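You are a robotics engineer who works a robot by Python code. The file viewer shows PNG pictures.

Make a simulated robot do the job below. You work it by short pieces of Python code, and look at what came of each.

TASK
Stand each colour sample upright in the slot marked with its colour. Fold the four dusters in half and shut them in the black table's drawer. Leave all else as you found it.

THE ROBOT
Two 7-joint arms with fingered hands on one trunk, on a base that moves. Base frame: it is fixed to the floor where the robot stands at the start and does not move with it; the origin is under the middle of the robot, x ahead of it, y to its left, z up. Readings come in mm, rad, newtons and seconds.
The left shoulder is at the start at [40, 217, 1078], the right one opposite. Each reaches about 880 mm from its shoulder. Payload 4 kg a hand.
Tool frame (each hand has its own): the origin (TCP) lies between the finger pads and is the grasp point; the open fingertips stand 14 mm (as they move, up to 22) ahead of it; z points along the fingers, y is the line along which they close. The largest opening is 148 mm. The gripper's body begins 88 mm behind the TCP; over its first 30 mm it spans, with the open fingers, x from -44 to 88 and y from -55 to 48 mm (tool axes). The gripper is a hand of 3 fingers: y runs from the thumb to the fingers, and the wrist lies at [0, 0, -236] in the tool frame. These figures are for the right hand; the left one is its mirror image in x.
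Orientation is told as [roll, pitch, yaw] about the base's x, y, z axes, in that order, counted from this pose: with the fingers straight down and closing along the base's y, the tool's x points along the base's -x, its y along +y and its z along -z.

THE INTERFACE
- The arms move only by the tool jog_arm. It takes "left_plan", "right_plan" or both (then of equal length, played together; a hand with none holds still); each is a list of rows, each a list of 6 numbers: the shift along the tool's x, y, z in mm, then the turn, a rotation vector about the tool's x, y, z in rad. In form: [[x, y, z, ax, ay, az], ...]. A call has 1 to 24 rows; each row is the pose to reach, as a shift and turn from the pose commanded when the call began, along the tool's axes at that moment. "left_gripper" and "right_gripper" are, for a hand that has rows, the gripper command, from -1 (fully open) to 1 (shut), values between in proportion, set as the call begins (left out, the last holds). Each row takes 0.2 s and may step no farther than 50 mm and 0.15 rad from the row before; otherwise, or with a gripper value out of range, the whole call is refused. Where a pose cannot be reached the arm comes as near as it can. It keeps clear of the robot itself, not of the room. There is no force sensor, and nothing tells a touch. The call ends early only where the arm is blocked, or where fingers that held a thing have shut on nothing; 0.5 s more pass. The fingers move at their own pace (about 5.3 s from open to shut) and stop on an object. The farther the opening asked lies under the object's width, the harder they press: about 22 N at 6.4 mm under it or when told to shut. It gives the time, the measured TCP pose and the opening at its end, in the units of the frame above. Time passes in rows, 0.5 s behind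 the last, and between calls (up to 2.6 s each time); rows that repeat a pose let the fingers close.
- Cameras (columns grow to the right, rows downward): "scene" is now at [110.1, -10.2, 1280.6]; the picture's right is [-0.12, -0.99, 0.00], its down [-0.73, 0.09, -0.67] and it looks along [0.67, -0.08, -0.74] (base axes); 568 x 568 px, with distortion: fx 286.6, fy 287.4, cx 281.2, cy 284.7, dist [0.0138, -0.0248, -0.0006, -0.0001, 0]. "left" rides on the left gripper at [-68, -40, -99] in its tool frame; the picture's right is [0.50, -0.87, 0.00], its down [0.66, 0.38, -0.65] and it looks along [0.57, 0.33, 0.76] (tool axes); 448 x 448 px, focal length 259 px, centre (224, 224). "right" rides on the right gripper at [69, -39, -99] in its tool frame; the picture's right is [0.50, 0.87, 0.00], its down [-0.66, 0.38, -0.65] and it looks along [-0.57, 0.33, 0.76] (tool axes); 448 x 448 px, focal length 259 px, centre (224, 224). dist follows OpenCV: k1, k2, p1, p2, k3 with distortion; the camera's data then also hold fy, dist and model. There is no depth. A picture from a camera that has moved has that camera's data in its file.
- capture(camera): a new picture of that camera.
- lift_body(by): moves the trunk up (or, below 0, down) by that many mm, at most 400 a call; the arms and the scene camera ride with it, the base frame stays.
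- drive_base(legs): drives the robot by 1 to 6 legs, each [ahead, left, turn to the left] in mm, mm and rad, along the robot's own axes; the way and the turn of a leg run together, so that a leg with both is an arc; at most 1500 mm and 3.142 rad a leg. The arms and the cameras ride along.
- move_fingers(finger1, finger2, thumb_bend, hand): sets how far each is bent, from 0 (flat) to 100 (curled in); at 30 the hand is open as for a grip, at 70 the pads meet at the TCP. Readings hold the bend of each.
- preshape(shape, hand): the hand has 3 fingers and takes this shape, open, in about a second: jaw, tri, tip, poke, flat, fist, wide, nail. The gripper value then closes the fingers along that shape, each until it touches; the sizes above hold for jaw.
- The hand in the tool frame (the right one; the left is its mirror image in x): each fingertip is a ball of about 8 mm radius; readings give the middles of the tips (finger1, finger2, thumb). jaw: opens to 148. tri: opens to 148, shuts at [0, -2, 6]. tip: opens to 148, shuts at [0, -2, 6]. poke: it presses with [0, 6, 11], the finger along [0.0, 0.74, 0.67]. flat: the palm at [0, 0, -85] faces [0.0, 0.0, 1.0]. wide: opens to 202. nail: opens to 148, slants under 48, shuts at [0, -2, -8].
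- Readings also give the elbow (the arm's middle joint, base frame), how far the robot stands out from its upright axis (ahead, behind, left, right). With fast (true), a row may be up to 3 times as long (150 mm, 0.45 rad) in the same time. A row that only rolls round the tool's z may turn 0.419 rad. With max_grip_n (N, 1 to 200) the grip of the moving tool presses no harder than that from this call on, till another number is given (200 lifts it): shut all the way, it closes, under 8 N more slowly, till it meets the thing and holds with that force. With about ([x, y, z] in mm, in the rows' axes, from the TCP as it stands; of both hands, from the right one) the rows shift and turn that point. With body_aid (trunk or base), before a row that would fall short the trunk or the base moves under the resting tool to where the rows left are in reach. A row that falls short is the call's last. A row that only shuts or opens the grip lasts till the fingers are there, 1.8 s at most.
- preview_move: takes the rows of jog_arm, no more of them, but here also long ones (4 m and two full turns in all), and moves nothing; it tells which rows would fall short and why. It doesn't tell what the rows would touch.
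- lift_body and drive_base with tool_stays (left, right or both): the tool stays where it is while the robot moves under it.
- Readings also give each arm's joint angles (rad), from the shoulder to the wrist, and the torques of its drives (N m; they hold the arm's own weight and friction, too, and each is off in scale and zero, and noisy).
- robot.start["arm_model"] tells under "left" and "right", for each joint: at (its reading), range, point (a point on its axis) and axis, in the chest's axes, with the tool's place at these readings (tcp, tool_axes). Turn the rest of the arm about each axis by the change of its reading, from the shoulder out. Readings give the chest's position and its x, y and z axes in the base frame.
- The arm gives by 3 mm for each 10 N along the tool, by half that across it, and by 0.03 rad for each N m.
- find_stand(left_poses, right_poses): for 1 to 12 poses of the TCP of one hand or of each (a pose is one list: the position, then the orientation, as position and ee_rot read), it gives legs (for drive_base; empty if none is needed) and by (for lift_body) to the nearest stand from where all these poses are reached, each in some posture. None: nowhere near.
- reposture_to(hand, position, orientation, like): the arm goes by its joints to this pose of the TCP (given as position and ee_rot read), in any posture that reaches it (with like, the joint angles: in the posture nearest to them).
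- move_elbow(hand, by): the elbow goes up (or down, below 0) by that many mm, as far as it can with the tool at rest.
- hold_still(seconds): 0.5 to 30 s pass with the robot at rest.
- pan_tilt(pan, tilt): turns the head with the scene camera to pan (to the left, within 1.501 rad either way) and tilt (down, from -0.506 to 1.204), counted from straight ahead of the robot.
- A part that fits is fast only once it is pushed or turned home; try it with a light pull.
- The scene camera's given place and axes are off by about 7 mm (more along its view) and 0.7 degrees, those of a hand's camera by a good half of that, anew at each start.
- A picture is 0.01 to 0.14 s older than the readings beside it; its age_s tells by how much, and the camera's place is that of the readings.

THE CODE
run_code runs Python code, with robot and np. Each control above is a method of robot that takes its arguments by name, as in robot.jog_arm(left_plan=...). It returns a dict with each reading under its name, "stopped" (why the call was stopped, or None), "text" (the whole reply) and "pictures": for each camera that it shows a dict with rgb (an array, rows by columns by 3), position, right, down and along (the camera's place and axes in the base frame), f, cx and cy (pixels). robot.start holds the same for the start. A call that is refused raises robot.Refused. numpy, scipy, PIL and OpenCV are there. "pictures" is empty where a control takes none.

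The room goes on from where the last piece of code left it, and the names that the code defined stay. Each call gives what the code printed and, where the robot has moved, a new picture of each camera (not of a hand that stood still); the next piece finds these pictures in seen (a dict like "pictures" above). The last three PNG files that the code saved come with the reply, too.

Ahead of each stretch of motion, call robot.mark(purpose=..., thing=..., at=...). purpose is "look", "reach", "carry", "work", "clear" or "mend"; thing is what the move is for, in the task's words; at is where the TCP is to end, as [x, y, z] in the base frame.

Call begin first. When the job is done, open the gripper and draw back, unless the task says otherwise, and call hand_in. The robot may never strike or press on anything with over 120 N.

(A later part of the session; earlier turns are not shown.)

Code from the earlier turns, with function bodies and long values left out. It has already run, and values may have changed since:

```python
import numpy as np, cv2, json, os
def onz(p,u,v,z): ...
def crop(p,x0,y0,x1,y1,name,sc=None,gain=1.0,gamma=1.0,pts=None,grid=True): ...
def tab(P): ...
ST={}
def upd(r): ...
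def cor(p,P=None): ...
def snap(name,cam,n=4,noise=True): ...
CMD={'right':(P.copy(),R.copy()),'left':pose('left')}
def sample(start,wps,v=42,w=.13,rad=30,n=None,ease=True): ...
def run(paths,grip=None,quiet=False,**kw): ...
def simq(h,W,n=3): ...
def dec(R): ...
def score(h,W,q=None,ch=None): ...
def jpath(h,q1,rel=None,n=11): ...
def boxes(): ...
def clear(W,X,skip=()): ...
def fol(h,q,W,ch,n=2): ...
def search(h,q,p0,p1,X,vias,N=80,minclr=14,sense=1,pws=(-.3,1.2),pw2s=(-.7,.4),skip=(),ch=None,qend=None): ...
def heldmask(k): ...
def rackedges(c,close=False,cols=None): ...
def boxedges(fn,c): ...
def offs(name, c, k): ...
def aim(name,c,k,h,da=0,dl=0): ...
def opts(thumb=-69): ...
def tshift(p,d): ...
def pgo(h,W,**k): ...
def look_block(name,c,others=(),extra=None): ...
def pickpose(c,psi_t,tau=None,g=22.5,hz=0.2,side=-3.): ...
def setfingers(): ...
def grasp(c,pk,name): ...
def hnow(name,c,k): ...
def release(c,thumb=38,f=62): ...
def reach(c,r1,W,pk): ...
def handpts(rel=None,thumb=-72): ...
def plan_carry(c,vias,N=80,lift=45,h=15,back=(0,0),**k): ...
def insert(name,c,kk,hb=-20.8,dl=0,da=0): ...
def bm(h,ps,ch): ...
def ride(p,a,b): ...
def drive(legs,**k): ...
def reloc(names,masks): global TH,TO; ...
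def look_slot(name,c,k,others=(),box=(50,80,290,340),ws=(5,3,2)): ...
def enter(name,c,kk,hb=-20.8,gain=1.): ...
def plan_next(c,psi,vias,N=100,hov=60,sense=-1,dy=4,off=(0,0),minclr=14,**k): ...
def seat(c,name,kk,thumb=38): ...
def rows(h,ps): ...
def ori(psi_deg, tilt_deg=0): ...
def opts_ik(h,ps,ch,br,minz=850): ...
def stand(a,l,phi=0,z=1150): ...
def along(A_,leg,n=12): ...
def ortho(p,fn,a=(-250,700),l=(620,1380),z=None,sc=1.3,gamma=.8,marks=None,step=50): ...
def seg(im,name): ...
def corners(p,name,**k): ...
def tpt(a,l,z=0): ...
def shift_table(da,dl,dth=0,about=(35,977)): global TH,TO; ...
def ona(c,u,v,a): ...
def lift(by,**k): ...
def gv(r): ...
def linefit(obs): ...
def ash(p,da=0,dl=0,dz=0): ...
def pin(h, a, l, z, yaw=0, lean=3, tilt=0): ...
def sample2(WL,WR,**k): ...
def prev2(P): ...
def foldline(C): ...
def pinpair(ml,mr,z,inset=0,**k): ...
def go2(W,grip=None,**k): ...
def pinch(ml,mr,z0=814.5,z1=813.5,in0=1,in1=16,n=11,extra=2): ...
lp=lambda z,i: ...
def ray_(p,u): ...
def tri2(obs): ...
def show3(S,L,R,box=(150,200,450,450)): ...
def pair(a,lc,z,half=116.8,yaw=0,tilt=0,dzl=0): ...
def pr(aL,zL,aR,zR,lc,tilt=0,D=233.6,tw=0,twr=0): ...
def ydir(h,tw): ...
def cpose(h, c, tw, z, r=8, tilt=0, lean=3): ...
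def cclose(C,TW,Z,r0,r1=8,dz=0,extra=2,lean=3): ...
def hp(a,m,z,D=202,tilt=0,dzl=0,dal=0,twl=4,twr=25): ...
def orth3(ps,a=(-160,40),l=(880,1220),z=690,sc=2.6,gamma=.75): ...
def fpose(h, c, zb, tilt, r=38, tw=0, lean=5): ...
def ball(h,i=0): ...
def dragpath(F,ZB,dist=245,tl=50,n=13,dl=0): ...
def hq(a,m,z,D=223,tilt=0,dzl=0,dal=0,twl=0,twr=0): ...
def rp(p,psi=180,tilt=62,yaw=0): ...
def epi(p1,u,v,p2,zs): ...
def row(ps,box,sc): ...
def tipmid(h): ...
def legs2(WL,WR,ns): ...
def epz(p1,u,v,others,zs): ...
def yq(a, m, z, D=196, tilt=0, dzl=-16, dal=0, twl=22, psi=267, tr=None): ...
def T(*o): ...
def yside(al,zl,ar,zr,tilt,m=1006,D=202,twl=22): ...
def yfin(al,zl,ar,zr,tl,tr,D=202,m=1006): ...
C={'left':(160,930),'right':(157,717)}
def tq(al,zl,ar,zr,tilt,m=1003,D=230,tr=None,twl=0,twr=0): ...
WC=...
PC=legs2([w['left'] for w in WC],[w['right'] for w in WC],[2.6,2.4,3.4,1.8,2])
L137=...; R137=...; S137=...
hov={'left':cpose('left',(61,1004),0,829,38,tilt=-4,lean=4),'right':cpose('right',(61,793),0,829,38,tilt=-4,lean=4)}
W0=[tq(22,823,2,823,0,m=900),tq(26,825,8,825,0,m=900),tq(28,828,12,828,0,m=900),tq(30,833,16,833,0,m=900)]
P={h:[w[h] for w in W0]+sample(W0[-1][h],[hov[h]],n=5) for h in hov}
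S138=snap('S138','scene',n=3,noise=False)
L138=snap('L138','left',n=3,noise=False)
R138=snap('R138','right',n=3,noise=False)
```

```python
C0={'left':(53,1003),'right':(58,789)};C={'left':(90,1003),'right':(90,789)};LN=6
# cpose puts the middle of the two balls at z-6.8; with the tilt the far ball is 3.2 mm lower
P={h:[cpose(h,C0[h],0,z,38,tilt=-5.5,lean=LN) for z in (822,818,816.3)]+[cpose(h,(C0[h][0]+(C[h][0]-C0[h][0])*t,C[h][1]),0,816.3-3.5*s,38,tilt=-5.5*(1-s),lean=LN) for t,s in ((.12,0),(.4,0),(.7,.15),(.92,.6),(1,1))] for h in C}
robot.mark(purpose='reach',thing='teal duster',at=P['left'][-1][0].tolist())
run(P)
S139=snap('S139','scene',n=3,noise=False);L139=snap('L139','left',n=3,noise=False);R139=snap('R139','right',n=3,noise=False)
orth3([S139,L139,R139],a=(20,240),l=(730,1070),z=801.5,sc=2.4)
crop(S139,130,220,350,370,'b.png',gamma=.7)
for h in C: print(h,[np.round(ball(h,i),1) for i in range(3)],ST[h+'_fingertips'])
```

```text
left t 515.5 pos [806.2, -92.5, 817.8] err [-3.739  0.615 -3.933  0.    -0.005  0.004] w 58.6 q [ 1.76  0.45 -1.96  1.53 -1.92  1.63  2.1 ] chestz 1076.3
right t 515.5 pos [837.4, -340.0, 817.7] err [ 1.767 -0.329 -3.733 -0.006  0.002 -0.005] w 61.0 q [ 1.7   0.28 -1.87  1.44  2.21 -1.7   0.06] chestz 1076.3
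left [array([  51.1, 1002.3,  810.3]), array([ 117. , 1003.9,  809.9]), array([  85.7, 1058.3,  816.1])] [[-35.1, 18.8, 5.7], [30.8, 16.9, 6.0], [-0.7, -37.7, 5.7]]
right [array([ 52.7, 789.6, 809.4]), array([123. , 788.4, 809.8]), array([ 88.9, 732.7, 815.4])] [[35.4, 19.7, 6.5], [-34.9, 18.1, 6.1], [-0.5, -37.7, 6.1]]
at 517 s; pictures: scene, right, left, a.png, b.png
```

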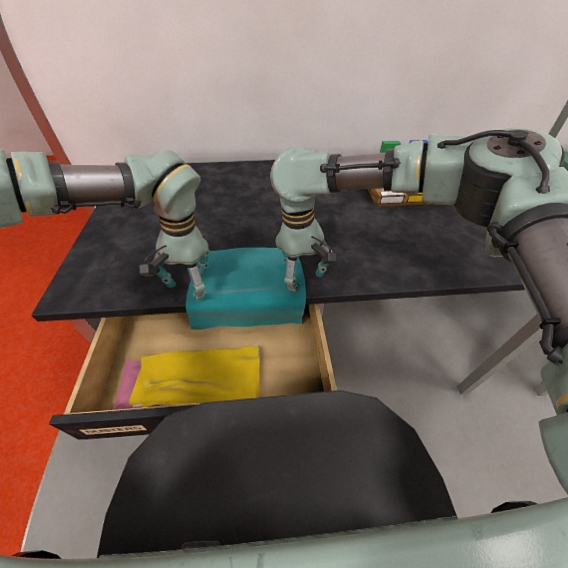

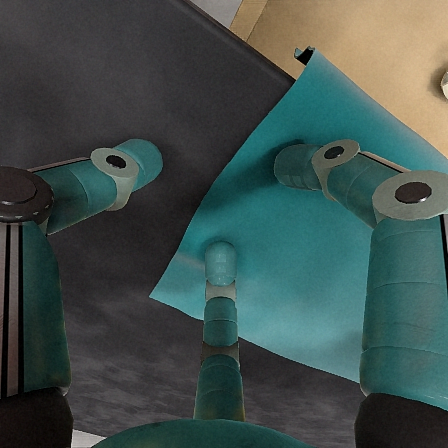

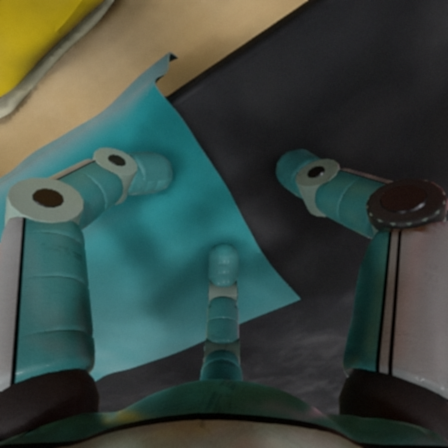

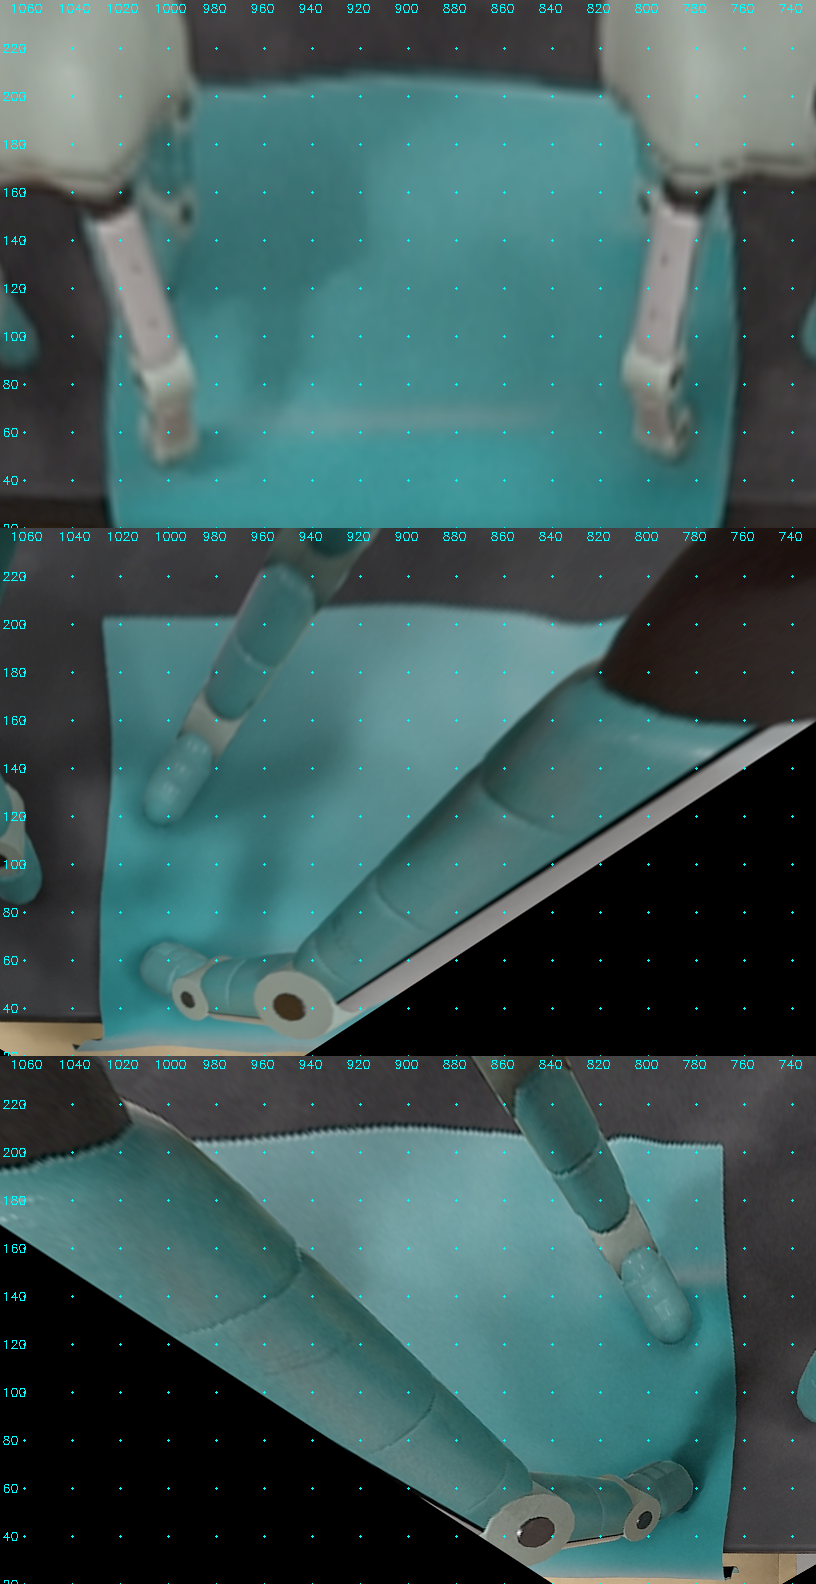

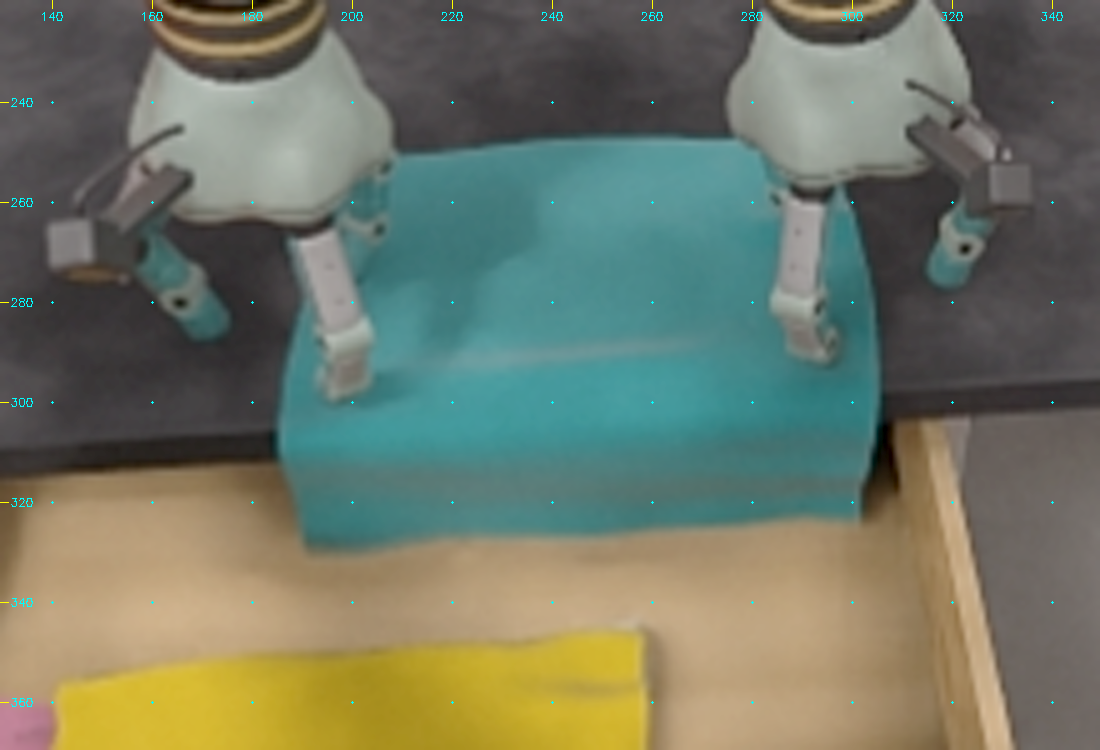

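```python
C0=dict(C);C={'left':(145,1003),'right':(145,789)}
P={h:[cpose(h,(C0[h][0]+(C[h][0]-C0[h][0])*t,C[h][1]),0,{'left':812.3,'right':812.8}[h],38,lean=LN) for t in (.08,.25,.48,.72,.92,1)] for h in C}
robot.mark(purpose='work',thing='teal duster',at=P['left'][-1][0].tolist())
run(P)
S140=snap('S140','scene',n=3,noise=False);L140=snap('L140','left',n=3,noise=False);R140=snap('R140','right',n=3,noise=False)
orth3([S140,L140,R140],a=(20,290),l=(730,1070),z=801.5,sc=2.0)
crop(S140,130,200,350,350,'b.png',gamma=.7)
for h in C: print(h,[np.round(ball(h,i),1) for i in range(3)],ST[h+'_fingertips'])
```

```text
left t 518.8 pos [861.3, -86.8, 817.6] err [-3.351  1.378 -4.315 -0.002  0.003  0.006] w 57.8 q [ 1.73  0.35 -1.97  1.23 -1.87  1.64  1.9 ] chestz 1076.3
right t 518.8 pos [891.9, -333.5, 817.6] err [ 1.881 -0.252 -3.64   0.     0.005 -0.005] w 60.0 q [ 1.65  0.18 -1.83  1.1   2.24 -1.77 -0.12] chestz 1076.3
left [array([ 111.7, 1001.2,  809.5]), array([174.4, 999.9, 808.4]), array([ 141.2, 1057.5,  815.8])] [[-29.9, 19.2, 6.1], [32.8, 20.2, 7.2], [-0.7, -37.7, 5.7]]
right [array([112. , 790.1, 809.8]), array([176.8, 789.4, 808.5]), array([143.8, 732.7, 815.5])] [[31.0, 20.1, 5.9], [-33.8, 19.2, 7.0], [-0.5, -37.7, 6.1]]
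at 520 s; pictures: scene, right, left, a.png, b.png
```

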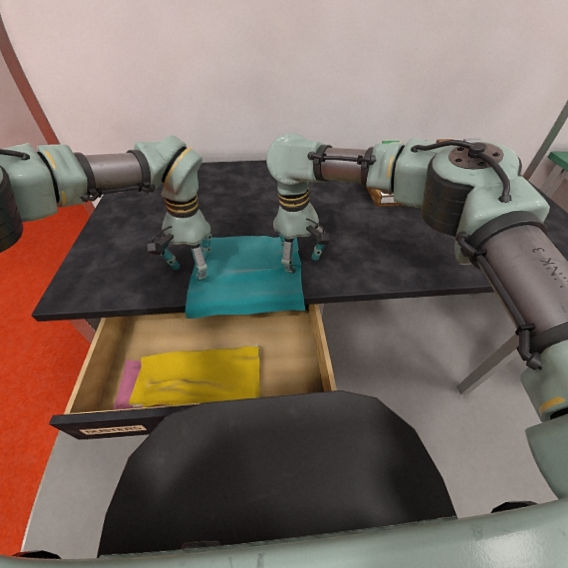

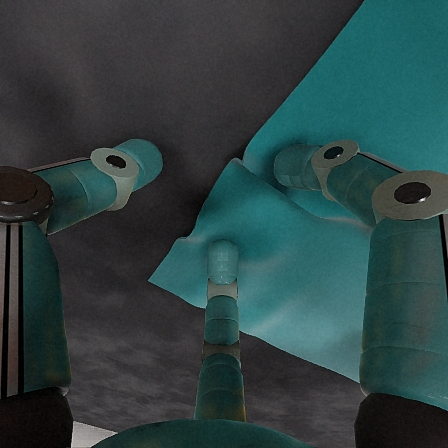

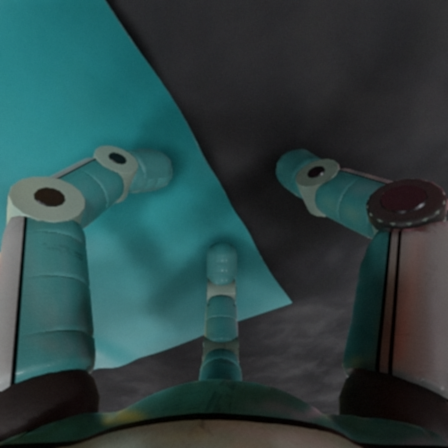

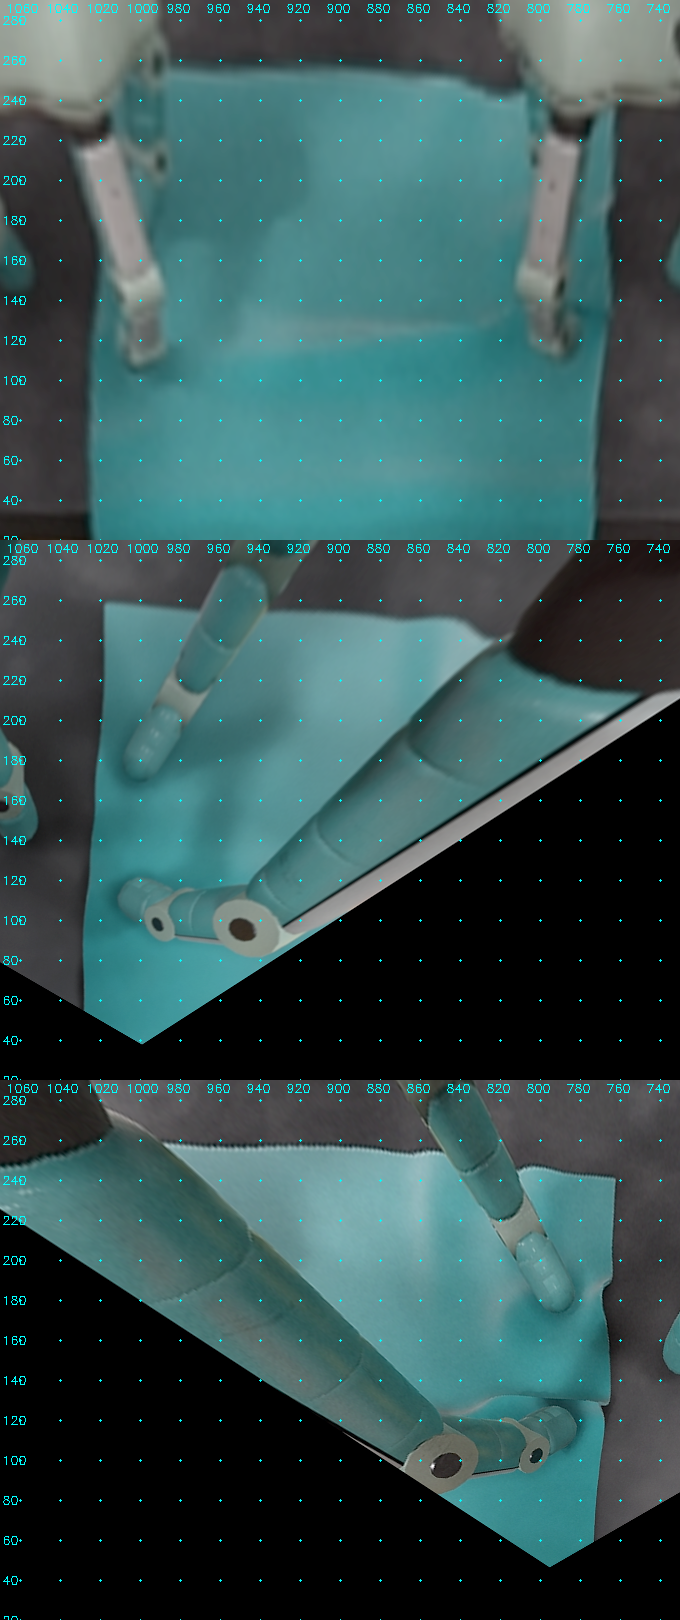

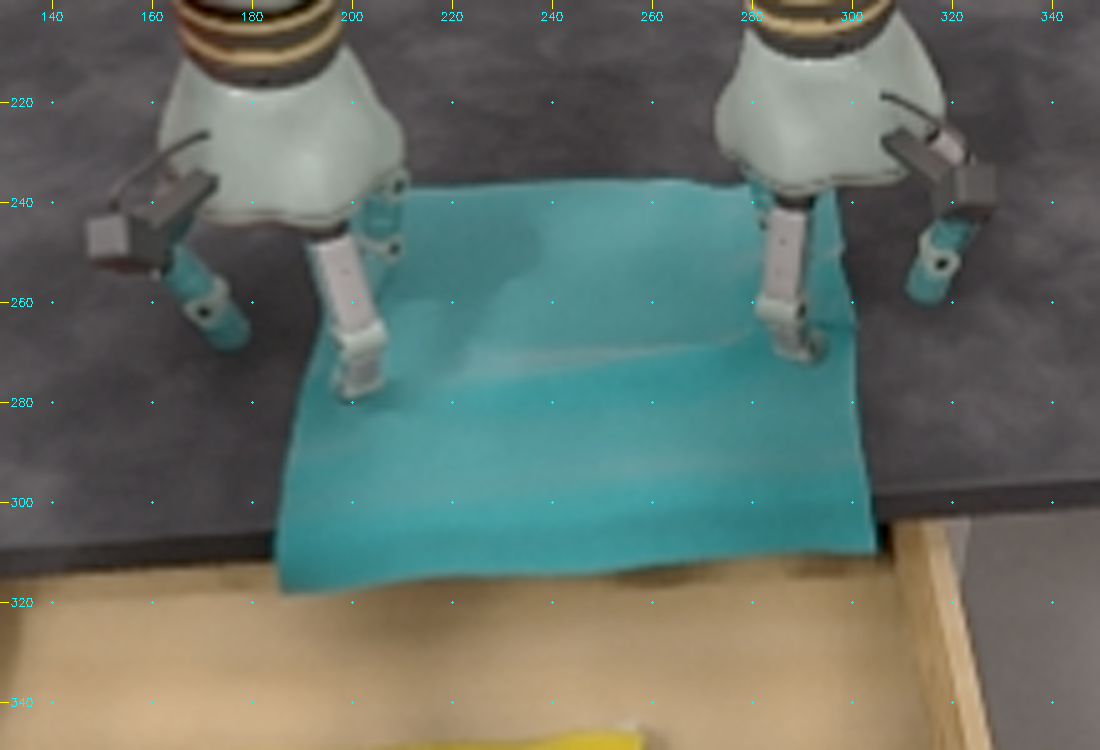

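```python
C0=dict(C);C={'left':(127.5,1001),'right':(127,790)};Z={'left':814.2,'right':813.3}
P={h:[cpose(h,C0[h],0,820,38,lean=LN),cpose(h,(C0[h][0]-3,C[h][1]),0,825,38,lean=LN),cpose(h,(C[h][0]+3,C[h][1]),0,825,38,lean=LN),cpose(h,C[h],0,819,38,lean=LN),cpose(h,C[h],0,Z[h],38,lean=LN)] for h in C}
robot.mark(purpose='reach',thing='teal duster',at=P['left'][-1][0].tolist())
run(P)
for h in C: print(h,[np.round(ball(h,i),1) for i in range(3)])
n=7;sg={'left':-1,'right':1}
run({h:[cpose(h,(C[h][0],C[h][1]+sg[h]*4*t),0,Z[h]-1.0*t,38-18*t,lean=LN) for t in np.linspace(0,1,n+1)[1:]] for h in C},grip={h:gv(20) for h in C})
for h in C: print(h,[np.round(ball(h,i),1) for i in range(3)],ST[h+'_fingertips'],ST[h+'_bend'])
S141=snap('S141','scene',n=3,noise=False);L141=snap('L141','left',n=3,noise=False);R141=snap('R141','right',n=3,noise=False)
orth3([S141,L141,R141],a=(20,290),l=(730,1070),z=801.5,sc=2.0)
crop(L141,100,90,340,320,'b.png',gamma=.7);crop(R141,110,90,350,320,'c.png',gamma=.7)
```

```text
left t 521.3 pos [847.7, -89.3, 818.0] err [ 0.35   0.429 -2.707  0.     0.007  0.   ] w 60.0 q [ 1.74  0.38 -1.97  1.33 -1.9   1.63  1.98] chestz 1076.3
right t 521.3 pos [876.3, -334.9, 818.0] err [-0.462 -0.8   -3.482  0.003 -0.002 -0.001] w 59.5 q [ 1.67  0.22 -1.84  1.23  2.23 -1.75 -0.04] chestz 1076.3
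left [array([  95.2, 1000.4,  809.9]), array([ 162.7, 1000.5,  809.9]), array([ 127.2, 1056.6,  816.3])]
right [array([ 94.5, 788.5, 809.7]), array([160.3, 789.1, 810.2]), array([128. , 733.2, 816. ])]
left t 523.4 pos [848.6, -100.4, 815.1] err [-0.057 -1.282 -1.562  0.005  0.002 -0.001] w 23.0 q [ 1.73  0.35 -1.96  1.31 -1.9   1.64  1.99] chestz 1076.3
right t 523.4 pos [875.1, -323.4, 815.3] err [-0.619 -2.103 -2.582  0.007 -0.003 -0.001] w 22.8 q [ 1.66  0.19 -1.84  1.2   2.22 -1.75 -0.04] chestz 1076.3
left [array([ 112.6, 1000.6,  810.2]), array([ 141.3, 1001.2,  809.7]), array([ 127.5, 1027.2,  811.5])] [[-14.9, 7.3, 4.1], [13.8, 6.8, 4.7], [0.1, -19.3, 5.8]] [66.0, 66.0, 64.0]
right [array([112.5, 787.8, 809.4]), array([143.4, 790.8, 809. ]), array([128.1, 761.9, 811.6])] [[15.1, 5.6, 5.3], [-15.8, 8.6, 5.4], [-0.4, -20.4, 6.0]] [66.0, 65.0, 64.0]
at 524 s; pictures: scene, right, left, a.png, b.png, c.png
```

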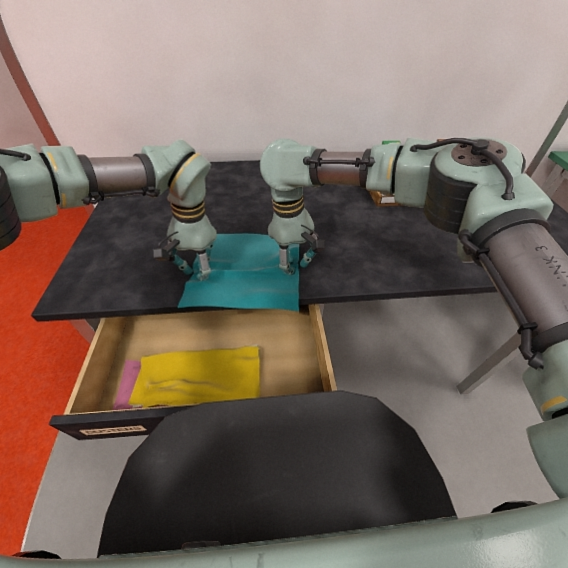

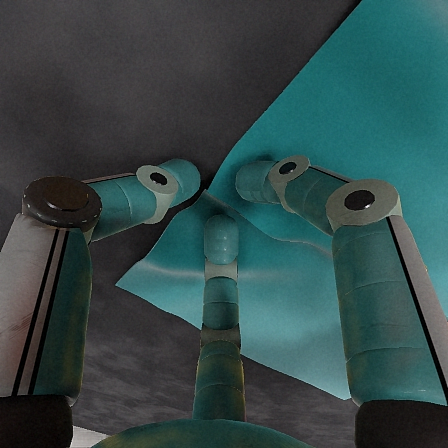

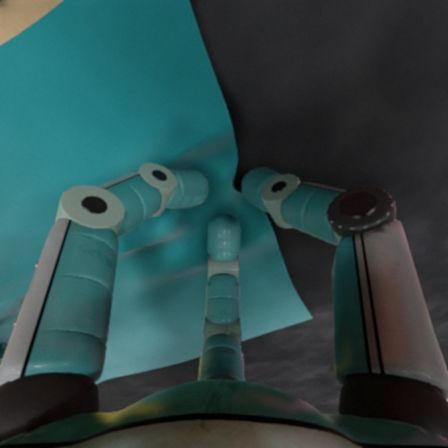

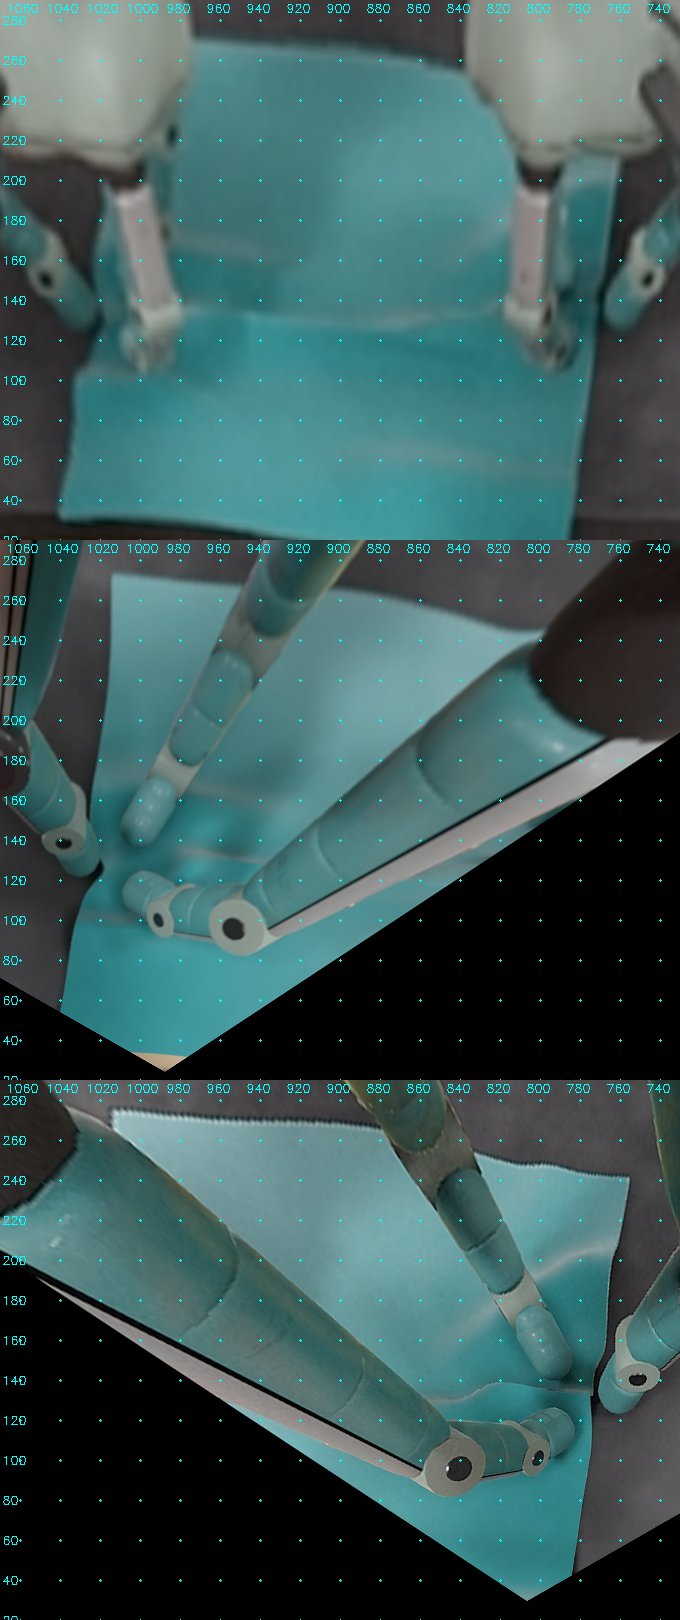

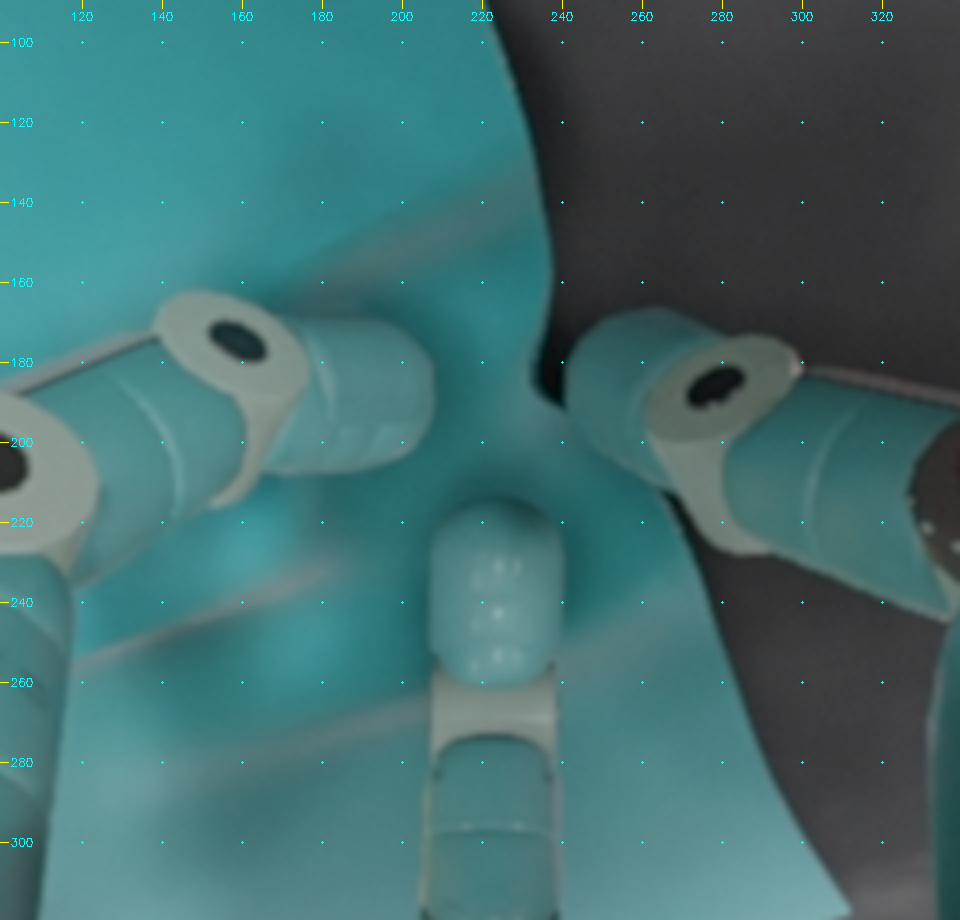

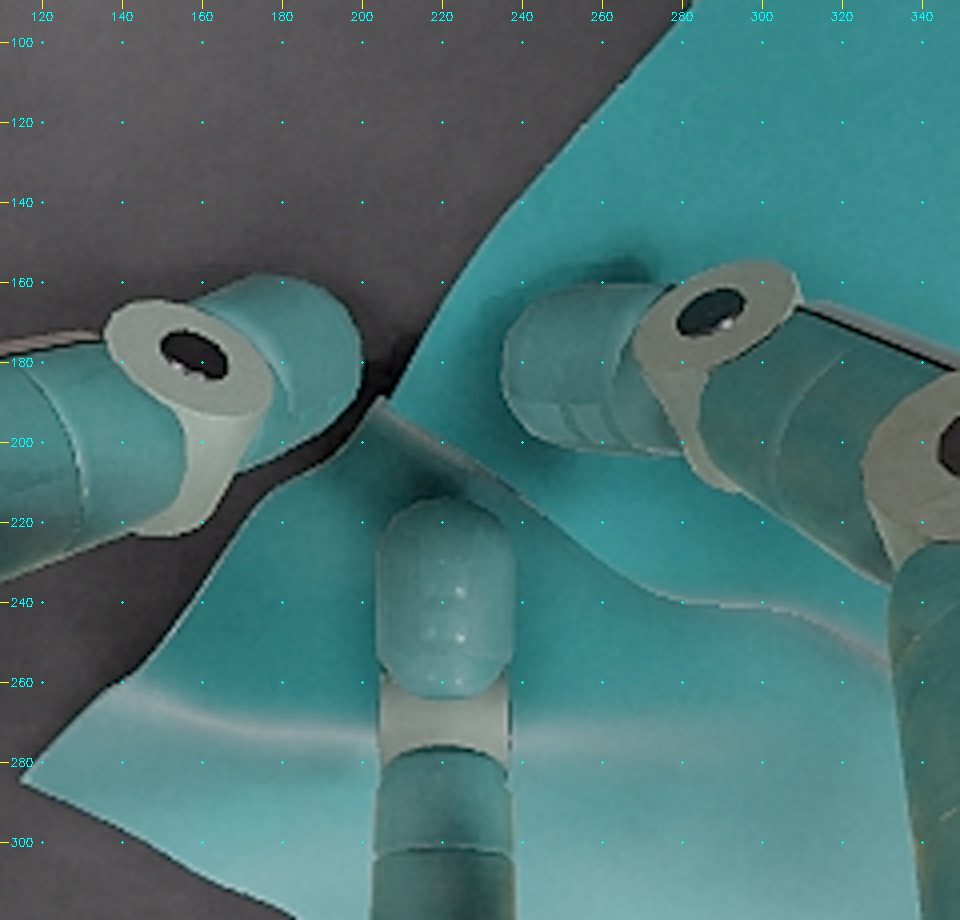

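```python
robot.mark(purpose='reach',thing='teal duster',at=CMD['right'][0].tolist())
upd(robot.move_fingers(finger1=78,finger2=78,hand='right'))
t=np.array(ST['right_fingertips']);print(t,ST['right_bend'],np.linalg.norm(t[0]-t[1]))
robot.mark(purpose='mend',thing='teal duster',at=cpose('left',(147,1000),0,826,38,lean=LN)[0].tolist())
PL=[cpose('left',(127.5,997),0,820,20,lean=LN),cpose('left',(130,998),0,827,23,lean=LN)]+[cpose('left',(130+17*t,998+2*t),0,828,23+15*t,lean=LN) for t in (.3,.65,.9,1)]
PR=[cpose('right',(127+12*t,794+2*t),0,812.3+16*t,20,lean=LN) for t in (.2,.45,.7,.9,1,1)]
run({'left':PL,'right':PR},grip={'left':gv(38)})
t=np.array(ST['right_fingertips']);print(t,ST['right_bend'],np.linalg.norm(t[0]-t[1]))
S142=snap('S142','scene',n=3,noise=False);L142=snap('L142','left',n=3,noise=False);R142=snap('R142','right',n=3,noise=False)
orth3([S142,L142,R142],a=(0,290),l=(730,1070),z=801.5,sc=2.0)
crop(S142,160,200,340,330,'b.png',gamma=.7);crop(R142,110,90,350,320,'c.png',gamma=.7)
print([np.round(ball('left',i),1) for i in range(3)])
```

```text
[[  2.5  -0.1  -1.2]
 [-12.8   3.    3.2]
 [ -0.3 -20.8   5.9]] [74.0, 70.0, 64.0] 16.219124513980404
left t 526.9 pos [865.7, -88.0, 827.2] err [-1.122  0.73   1.887  0.005 -0.004  0.002] w 60.0 q [ 1.75  0.34 -1.97  1.22 -1.87  1.67  1.89] chestz 1076.2
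right t 526.9 pos [886.4, -318.2, 828.9] err [-0.45  -0.022 -0.387  0.007 -0.    -0.001] w 6.5 q [ 1.68  0.16 -1.83  1.13  2.26 -1.79 -0.07] chestz 1076.2
[[  3.3  -0.7  -0.8]
 [-12.8   3.    3.2]
 [ -0.3 -20.8   5.9]] [74.0, 70.0, 64.0] 16.997058569058353
[array([111.5, 999.1, 818.9]), array([179.7, 999.5, 819. ]), array([ 146.4, 1056. ,  825.4])]
at 527 s; pictures: scene, right, left, a.png, b.png, c.png
```

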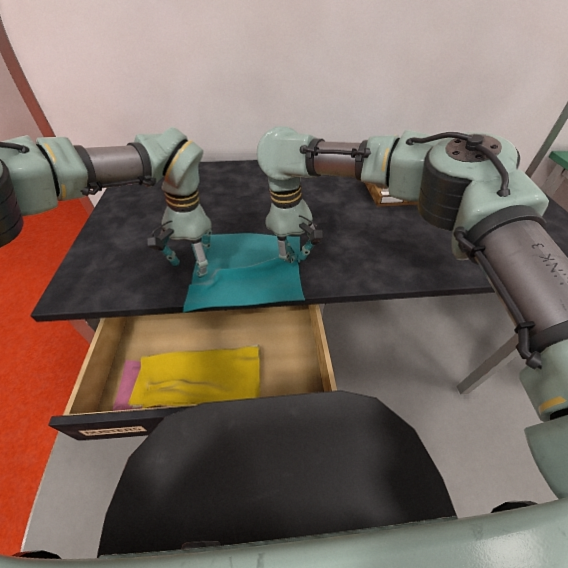

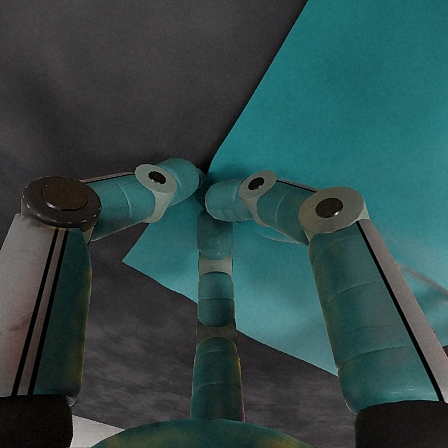

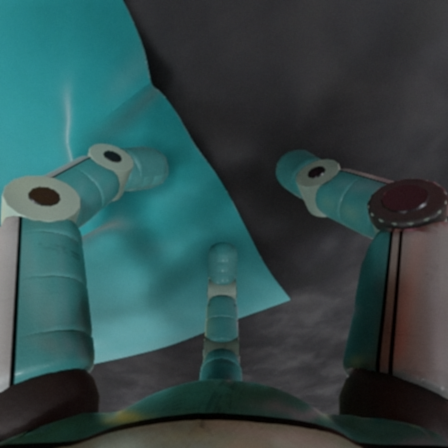

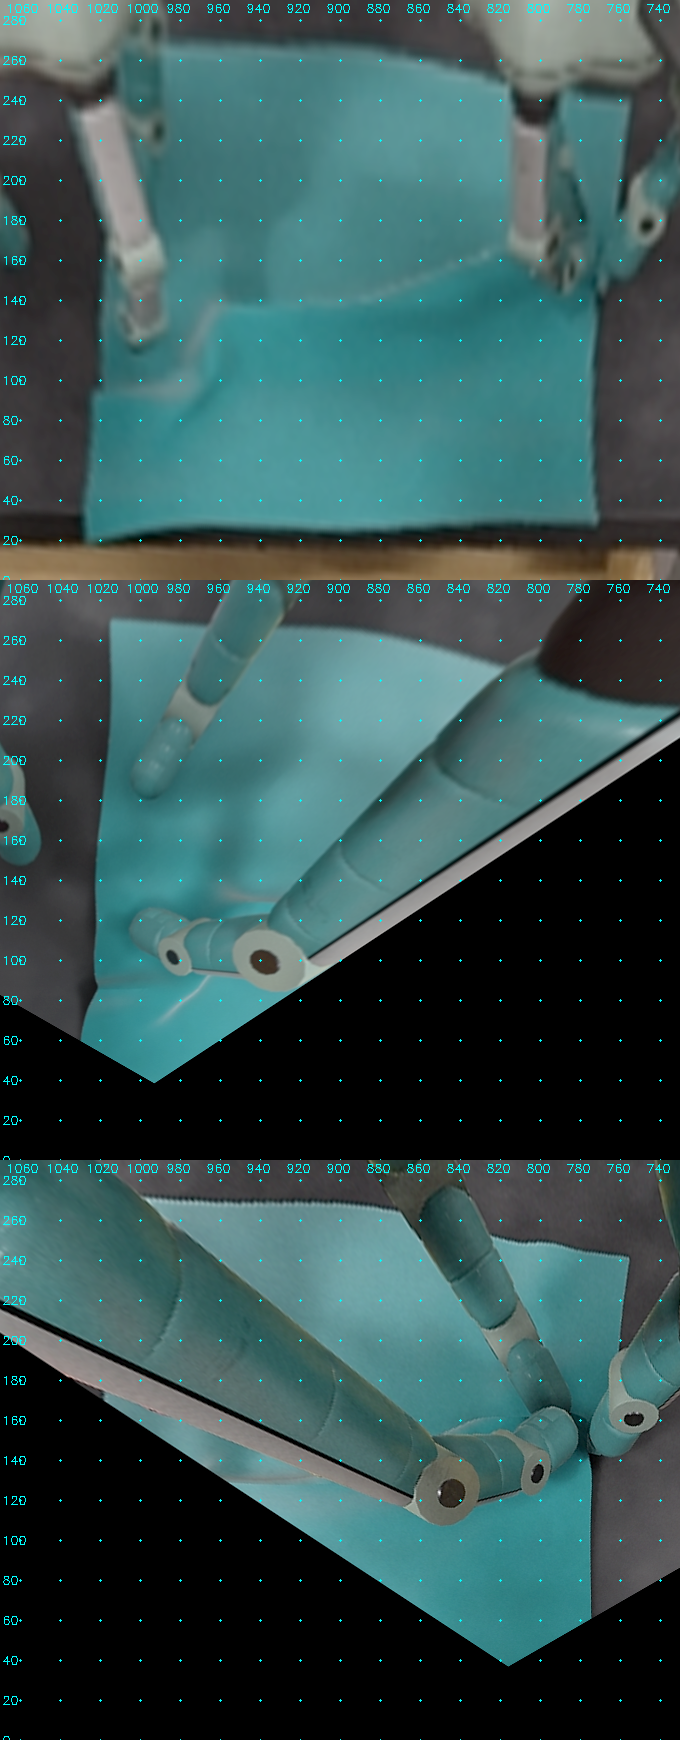

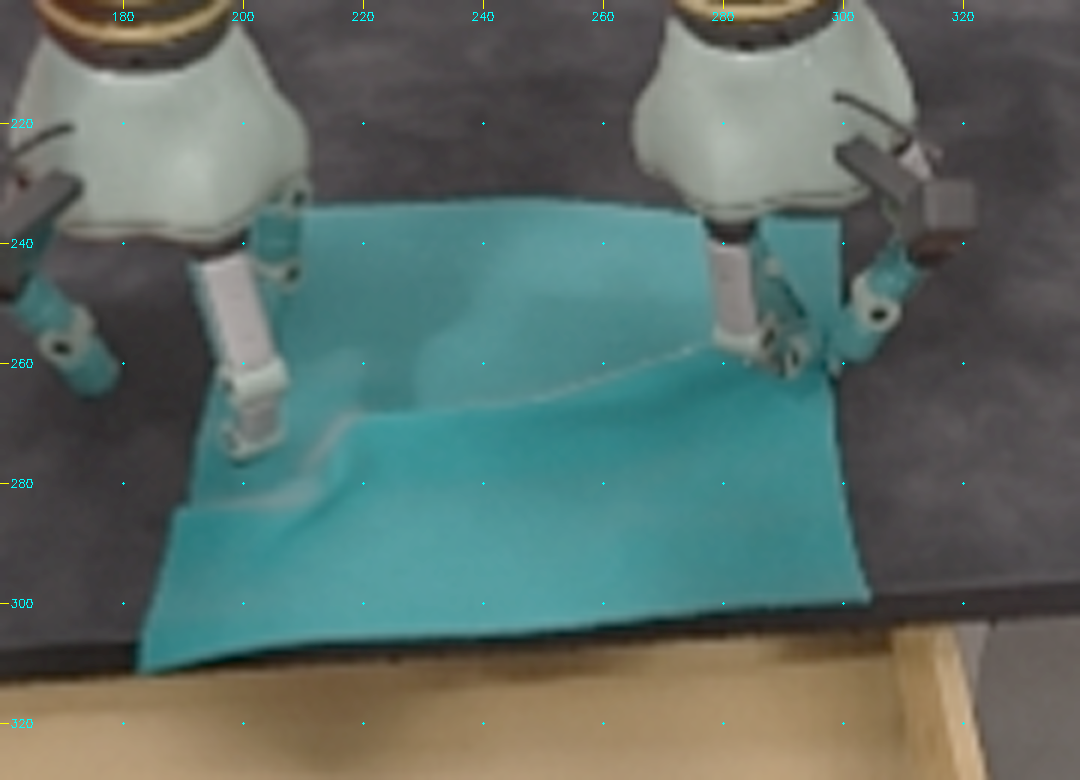

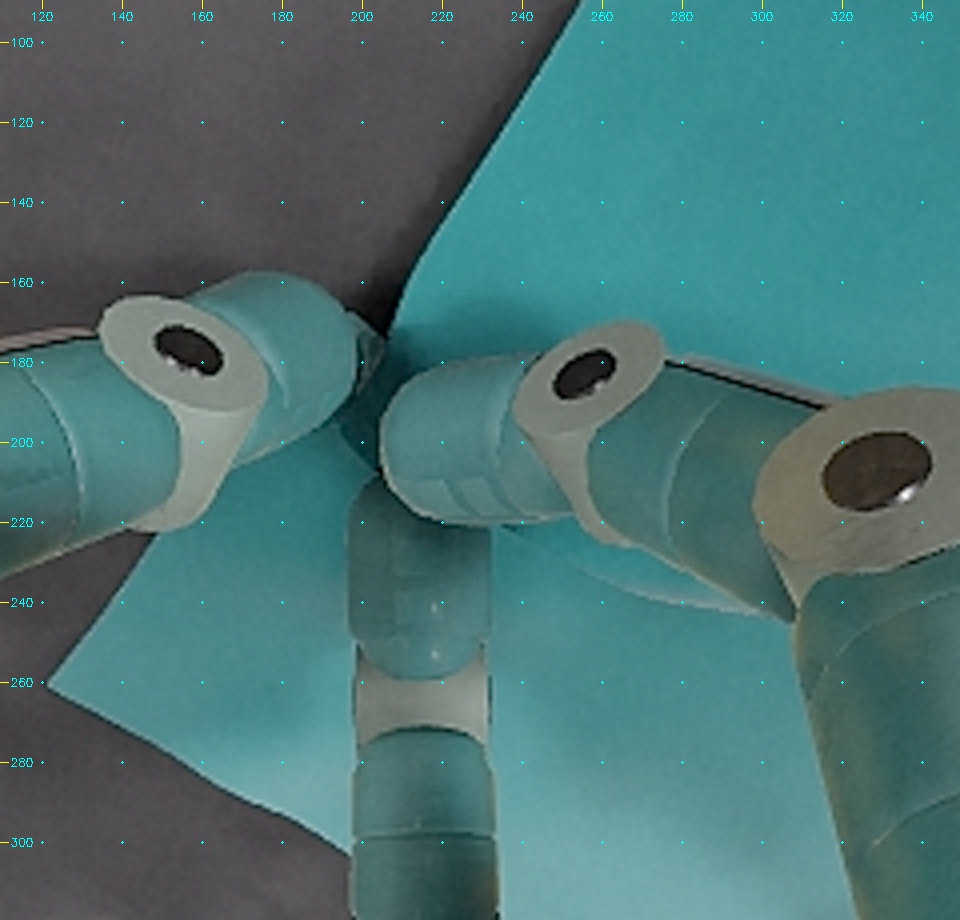

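```python
CL=(141,999);ZL=812.0
robot.mark(purpose='reach',thing='teal duster',at=cpose('left',CL,0,ZL,20,lean=LN)[0].tolist())
run({'left':[cpose('left',(143,999),0,821,38,lean=LN),cpose('left',CL,0,815,38,tilt=-.3,lean=LN),cpose('left',CL,0,ZL,38,tilt=-.3,lean=LN)]})
print([np.round(ball('left',i),1) for i in range(3)])
ts=np.linspace(0,1,8)[1:]
run({'left':[cpose('left',(CL[0],CL[1]-4*t),0,ZL-.5*t,38-18*t,tilt=-.3,lean=LN) for t in ts],'right':[cpose('right',(139,796+3*t),0,828.3+12*t,20,lean=LN) for t in ts]},grip={'left':gv(20)})
print([np.round(ball('left',i),1) for i in range(3)],ST['left_fingertips'],ST['left_bend'])
S143=snap('S143','scene',n=3,noise=False);L143=snap('L143','left',n=3,noise=False);R143=snap('R143','right',n=3,noise=False)
orth3([S143,L143],a=(0,290),l=(730,1070),z=801.5,sc=2.0)
crop(L143,100,90,340,320,'b.png',gamma=.7)
```

```text
left t 528.0 pos [861.8, -89.7, 817.2] err [ 0.743  0.333 -4.108 -0.002  0.007 -0.002] w 60.7 q [ 1.73  0.35 -1.96  1.24 -1.88  1.64  1.92] chestz 1076.3
[array([108.9, 999.6, 810.1]), array([175.4, 998.9, 810.7]), array([ 142.3, 1054.7,  815.1])]
left t 530.1 pos [862.4, -101.1, 812.1] err [ 0.027 -0.835 -0.302  0.003  0.    -0.001] w 19.0 q [ 1.72  0.32 -1.96  1.23 -1.88  1.65  1.93] chestz 1076.2
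right t 530.1 pos [886.0, -315.6, 841.5] err [-0.358 -0.454 -0.945  0.007 -0.002 -0.001] w 6.5 q [ 1.7   0.16 -1.83  1.13  2.29 -1.81 -0.06] chestz 1076.2
[array([132.5, 999.6, 809.4]), array([154.1, 997.7, 810.3]), array([ 141.4, 1012.8,  810. ])] [[-8.6, 5.8, 2.1], [13.0, 7.6, 0.9], [0.4, -7.4, 2.9]] [71.0, 68.0, 68.0]
at 530 s; pictures: scene, right, left, a.png, b.png
```

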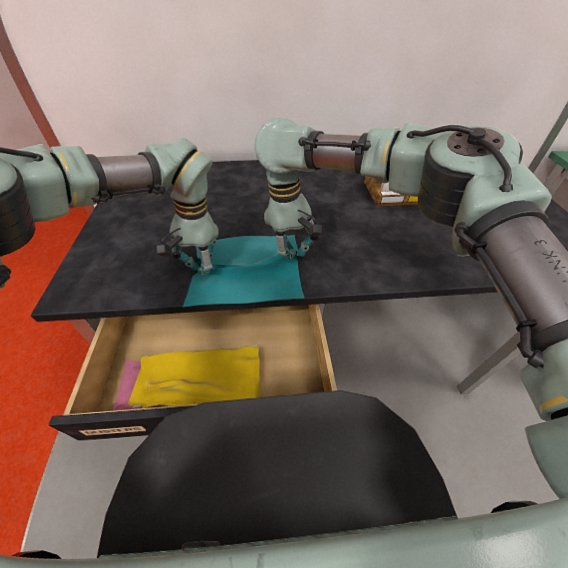

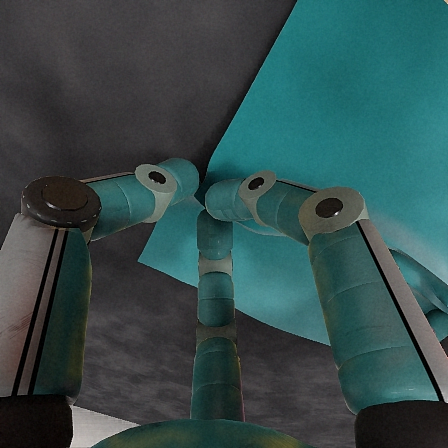

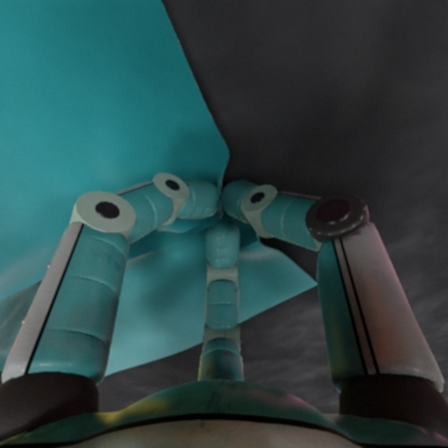

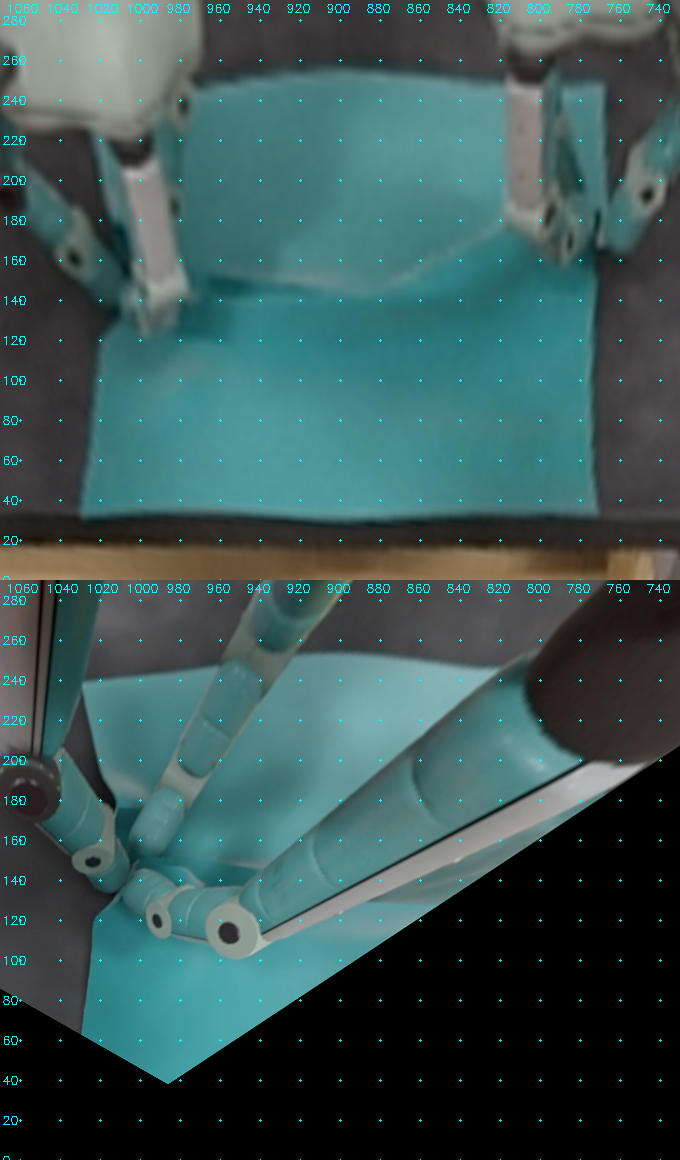

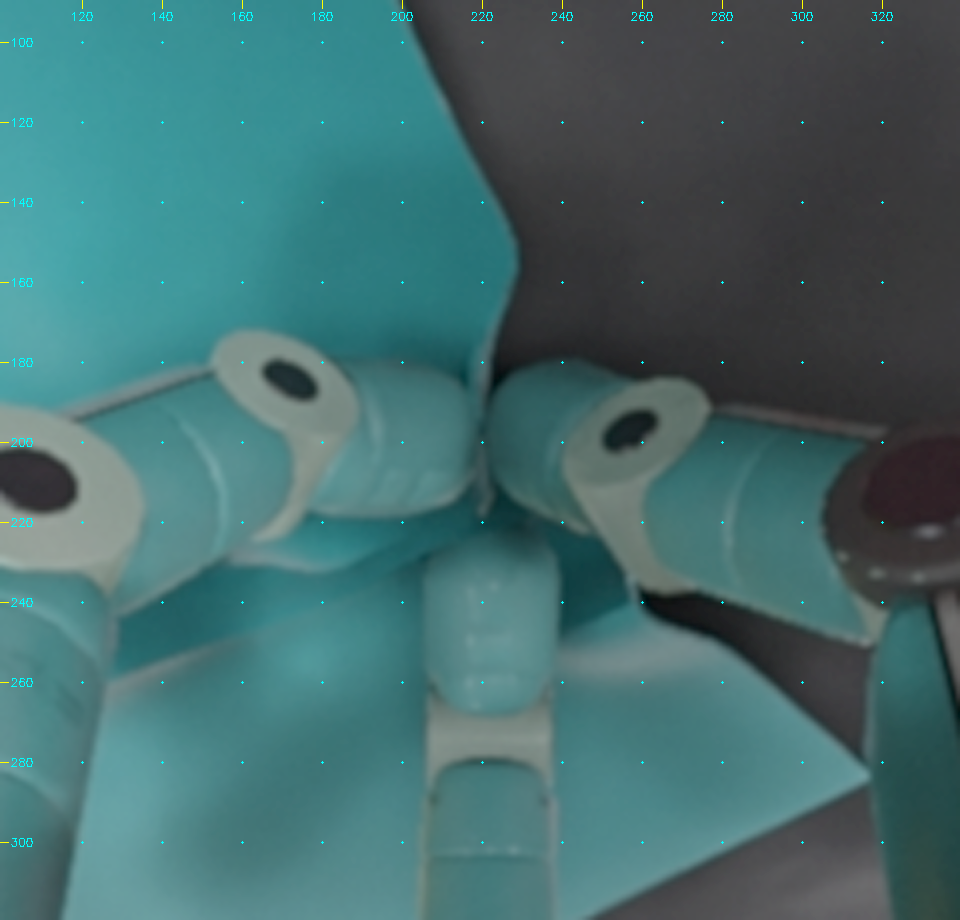

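```python
upd(robot.move_fingers(finger1=78,finger2=78,hand='left'))
t=np.array(ST['left_fingertips']);print(t,ST['left_bend'],np.linalg.norm(t[0]-t[1]))
robot.mark(purpose='carry',thing='teal duster',at=cpose('left',(141,995),0,845,20,lean=LN)[0].tolist())
run({'left':[cpose('left',(141,995),0,ZL+d,20,lean=LN) for d in (6,15,25,33)],'right':[cpose('right',(139,799),0,840.3+d,20,lean=LN) for d in (1,2,4,5)]})
for h in C:
    t=np.array(ST[h+'_fingertips']);print(h,t,ST[h+'_bend'],np.linalg.norm(t[0]-t[1]))
S144=snap('S144','scene',n=3,noise=False);L144=snap('L144','left',n=3,noise=False);R144=snap('R144','right',n=3,noise=False)
crop(S144,160,200,340,330,'a.png',gamma=.7);crop(L144,100,90,340,320,'b.png',gamma=.7)
```

```text
[[ -7.5   3.6   2.8]
 [ 10.9   5.7   4. ]
 [  0.3 -10.    5.7]] [71.0, 70.0, 68.0] 18.558286558839423
left t 532.8 pos [861.9, -102.1, 843.2] err [-0.548  0.345  1.987  0.001  0.     0.001] w 1.2 q [ 1.78  0.32 -1.96  1.24 -1.87  1.69  1.91] chestz 1076.2
right t 532.8 pos [886.3, -315.9, 845.8] err [-0.621 -0.712 -0.214  0.007 -0.    -0.001] w 6.5 q [ 1.71  0.16 -1.83  1.13  2.3  -1.82 -0.06] chestz 1076.2
left [[ -7.1   2.2   1.4]
 [ 10.    3.4   3.4]
 [ -0.1 -11.9   7. ]] [72.0, 70.0, 69.0] 17.258331321422705
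right [[  3.3  -0.7  -0.8]
 [-12.8   3.    3.2]
 [ -0.3 -20.8   5.9]] [74.0, 70.0, 64.0] 16.997058569058353
at 533 s; pictures: scene, right, left, a.png, b.png
```

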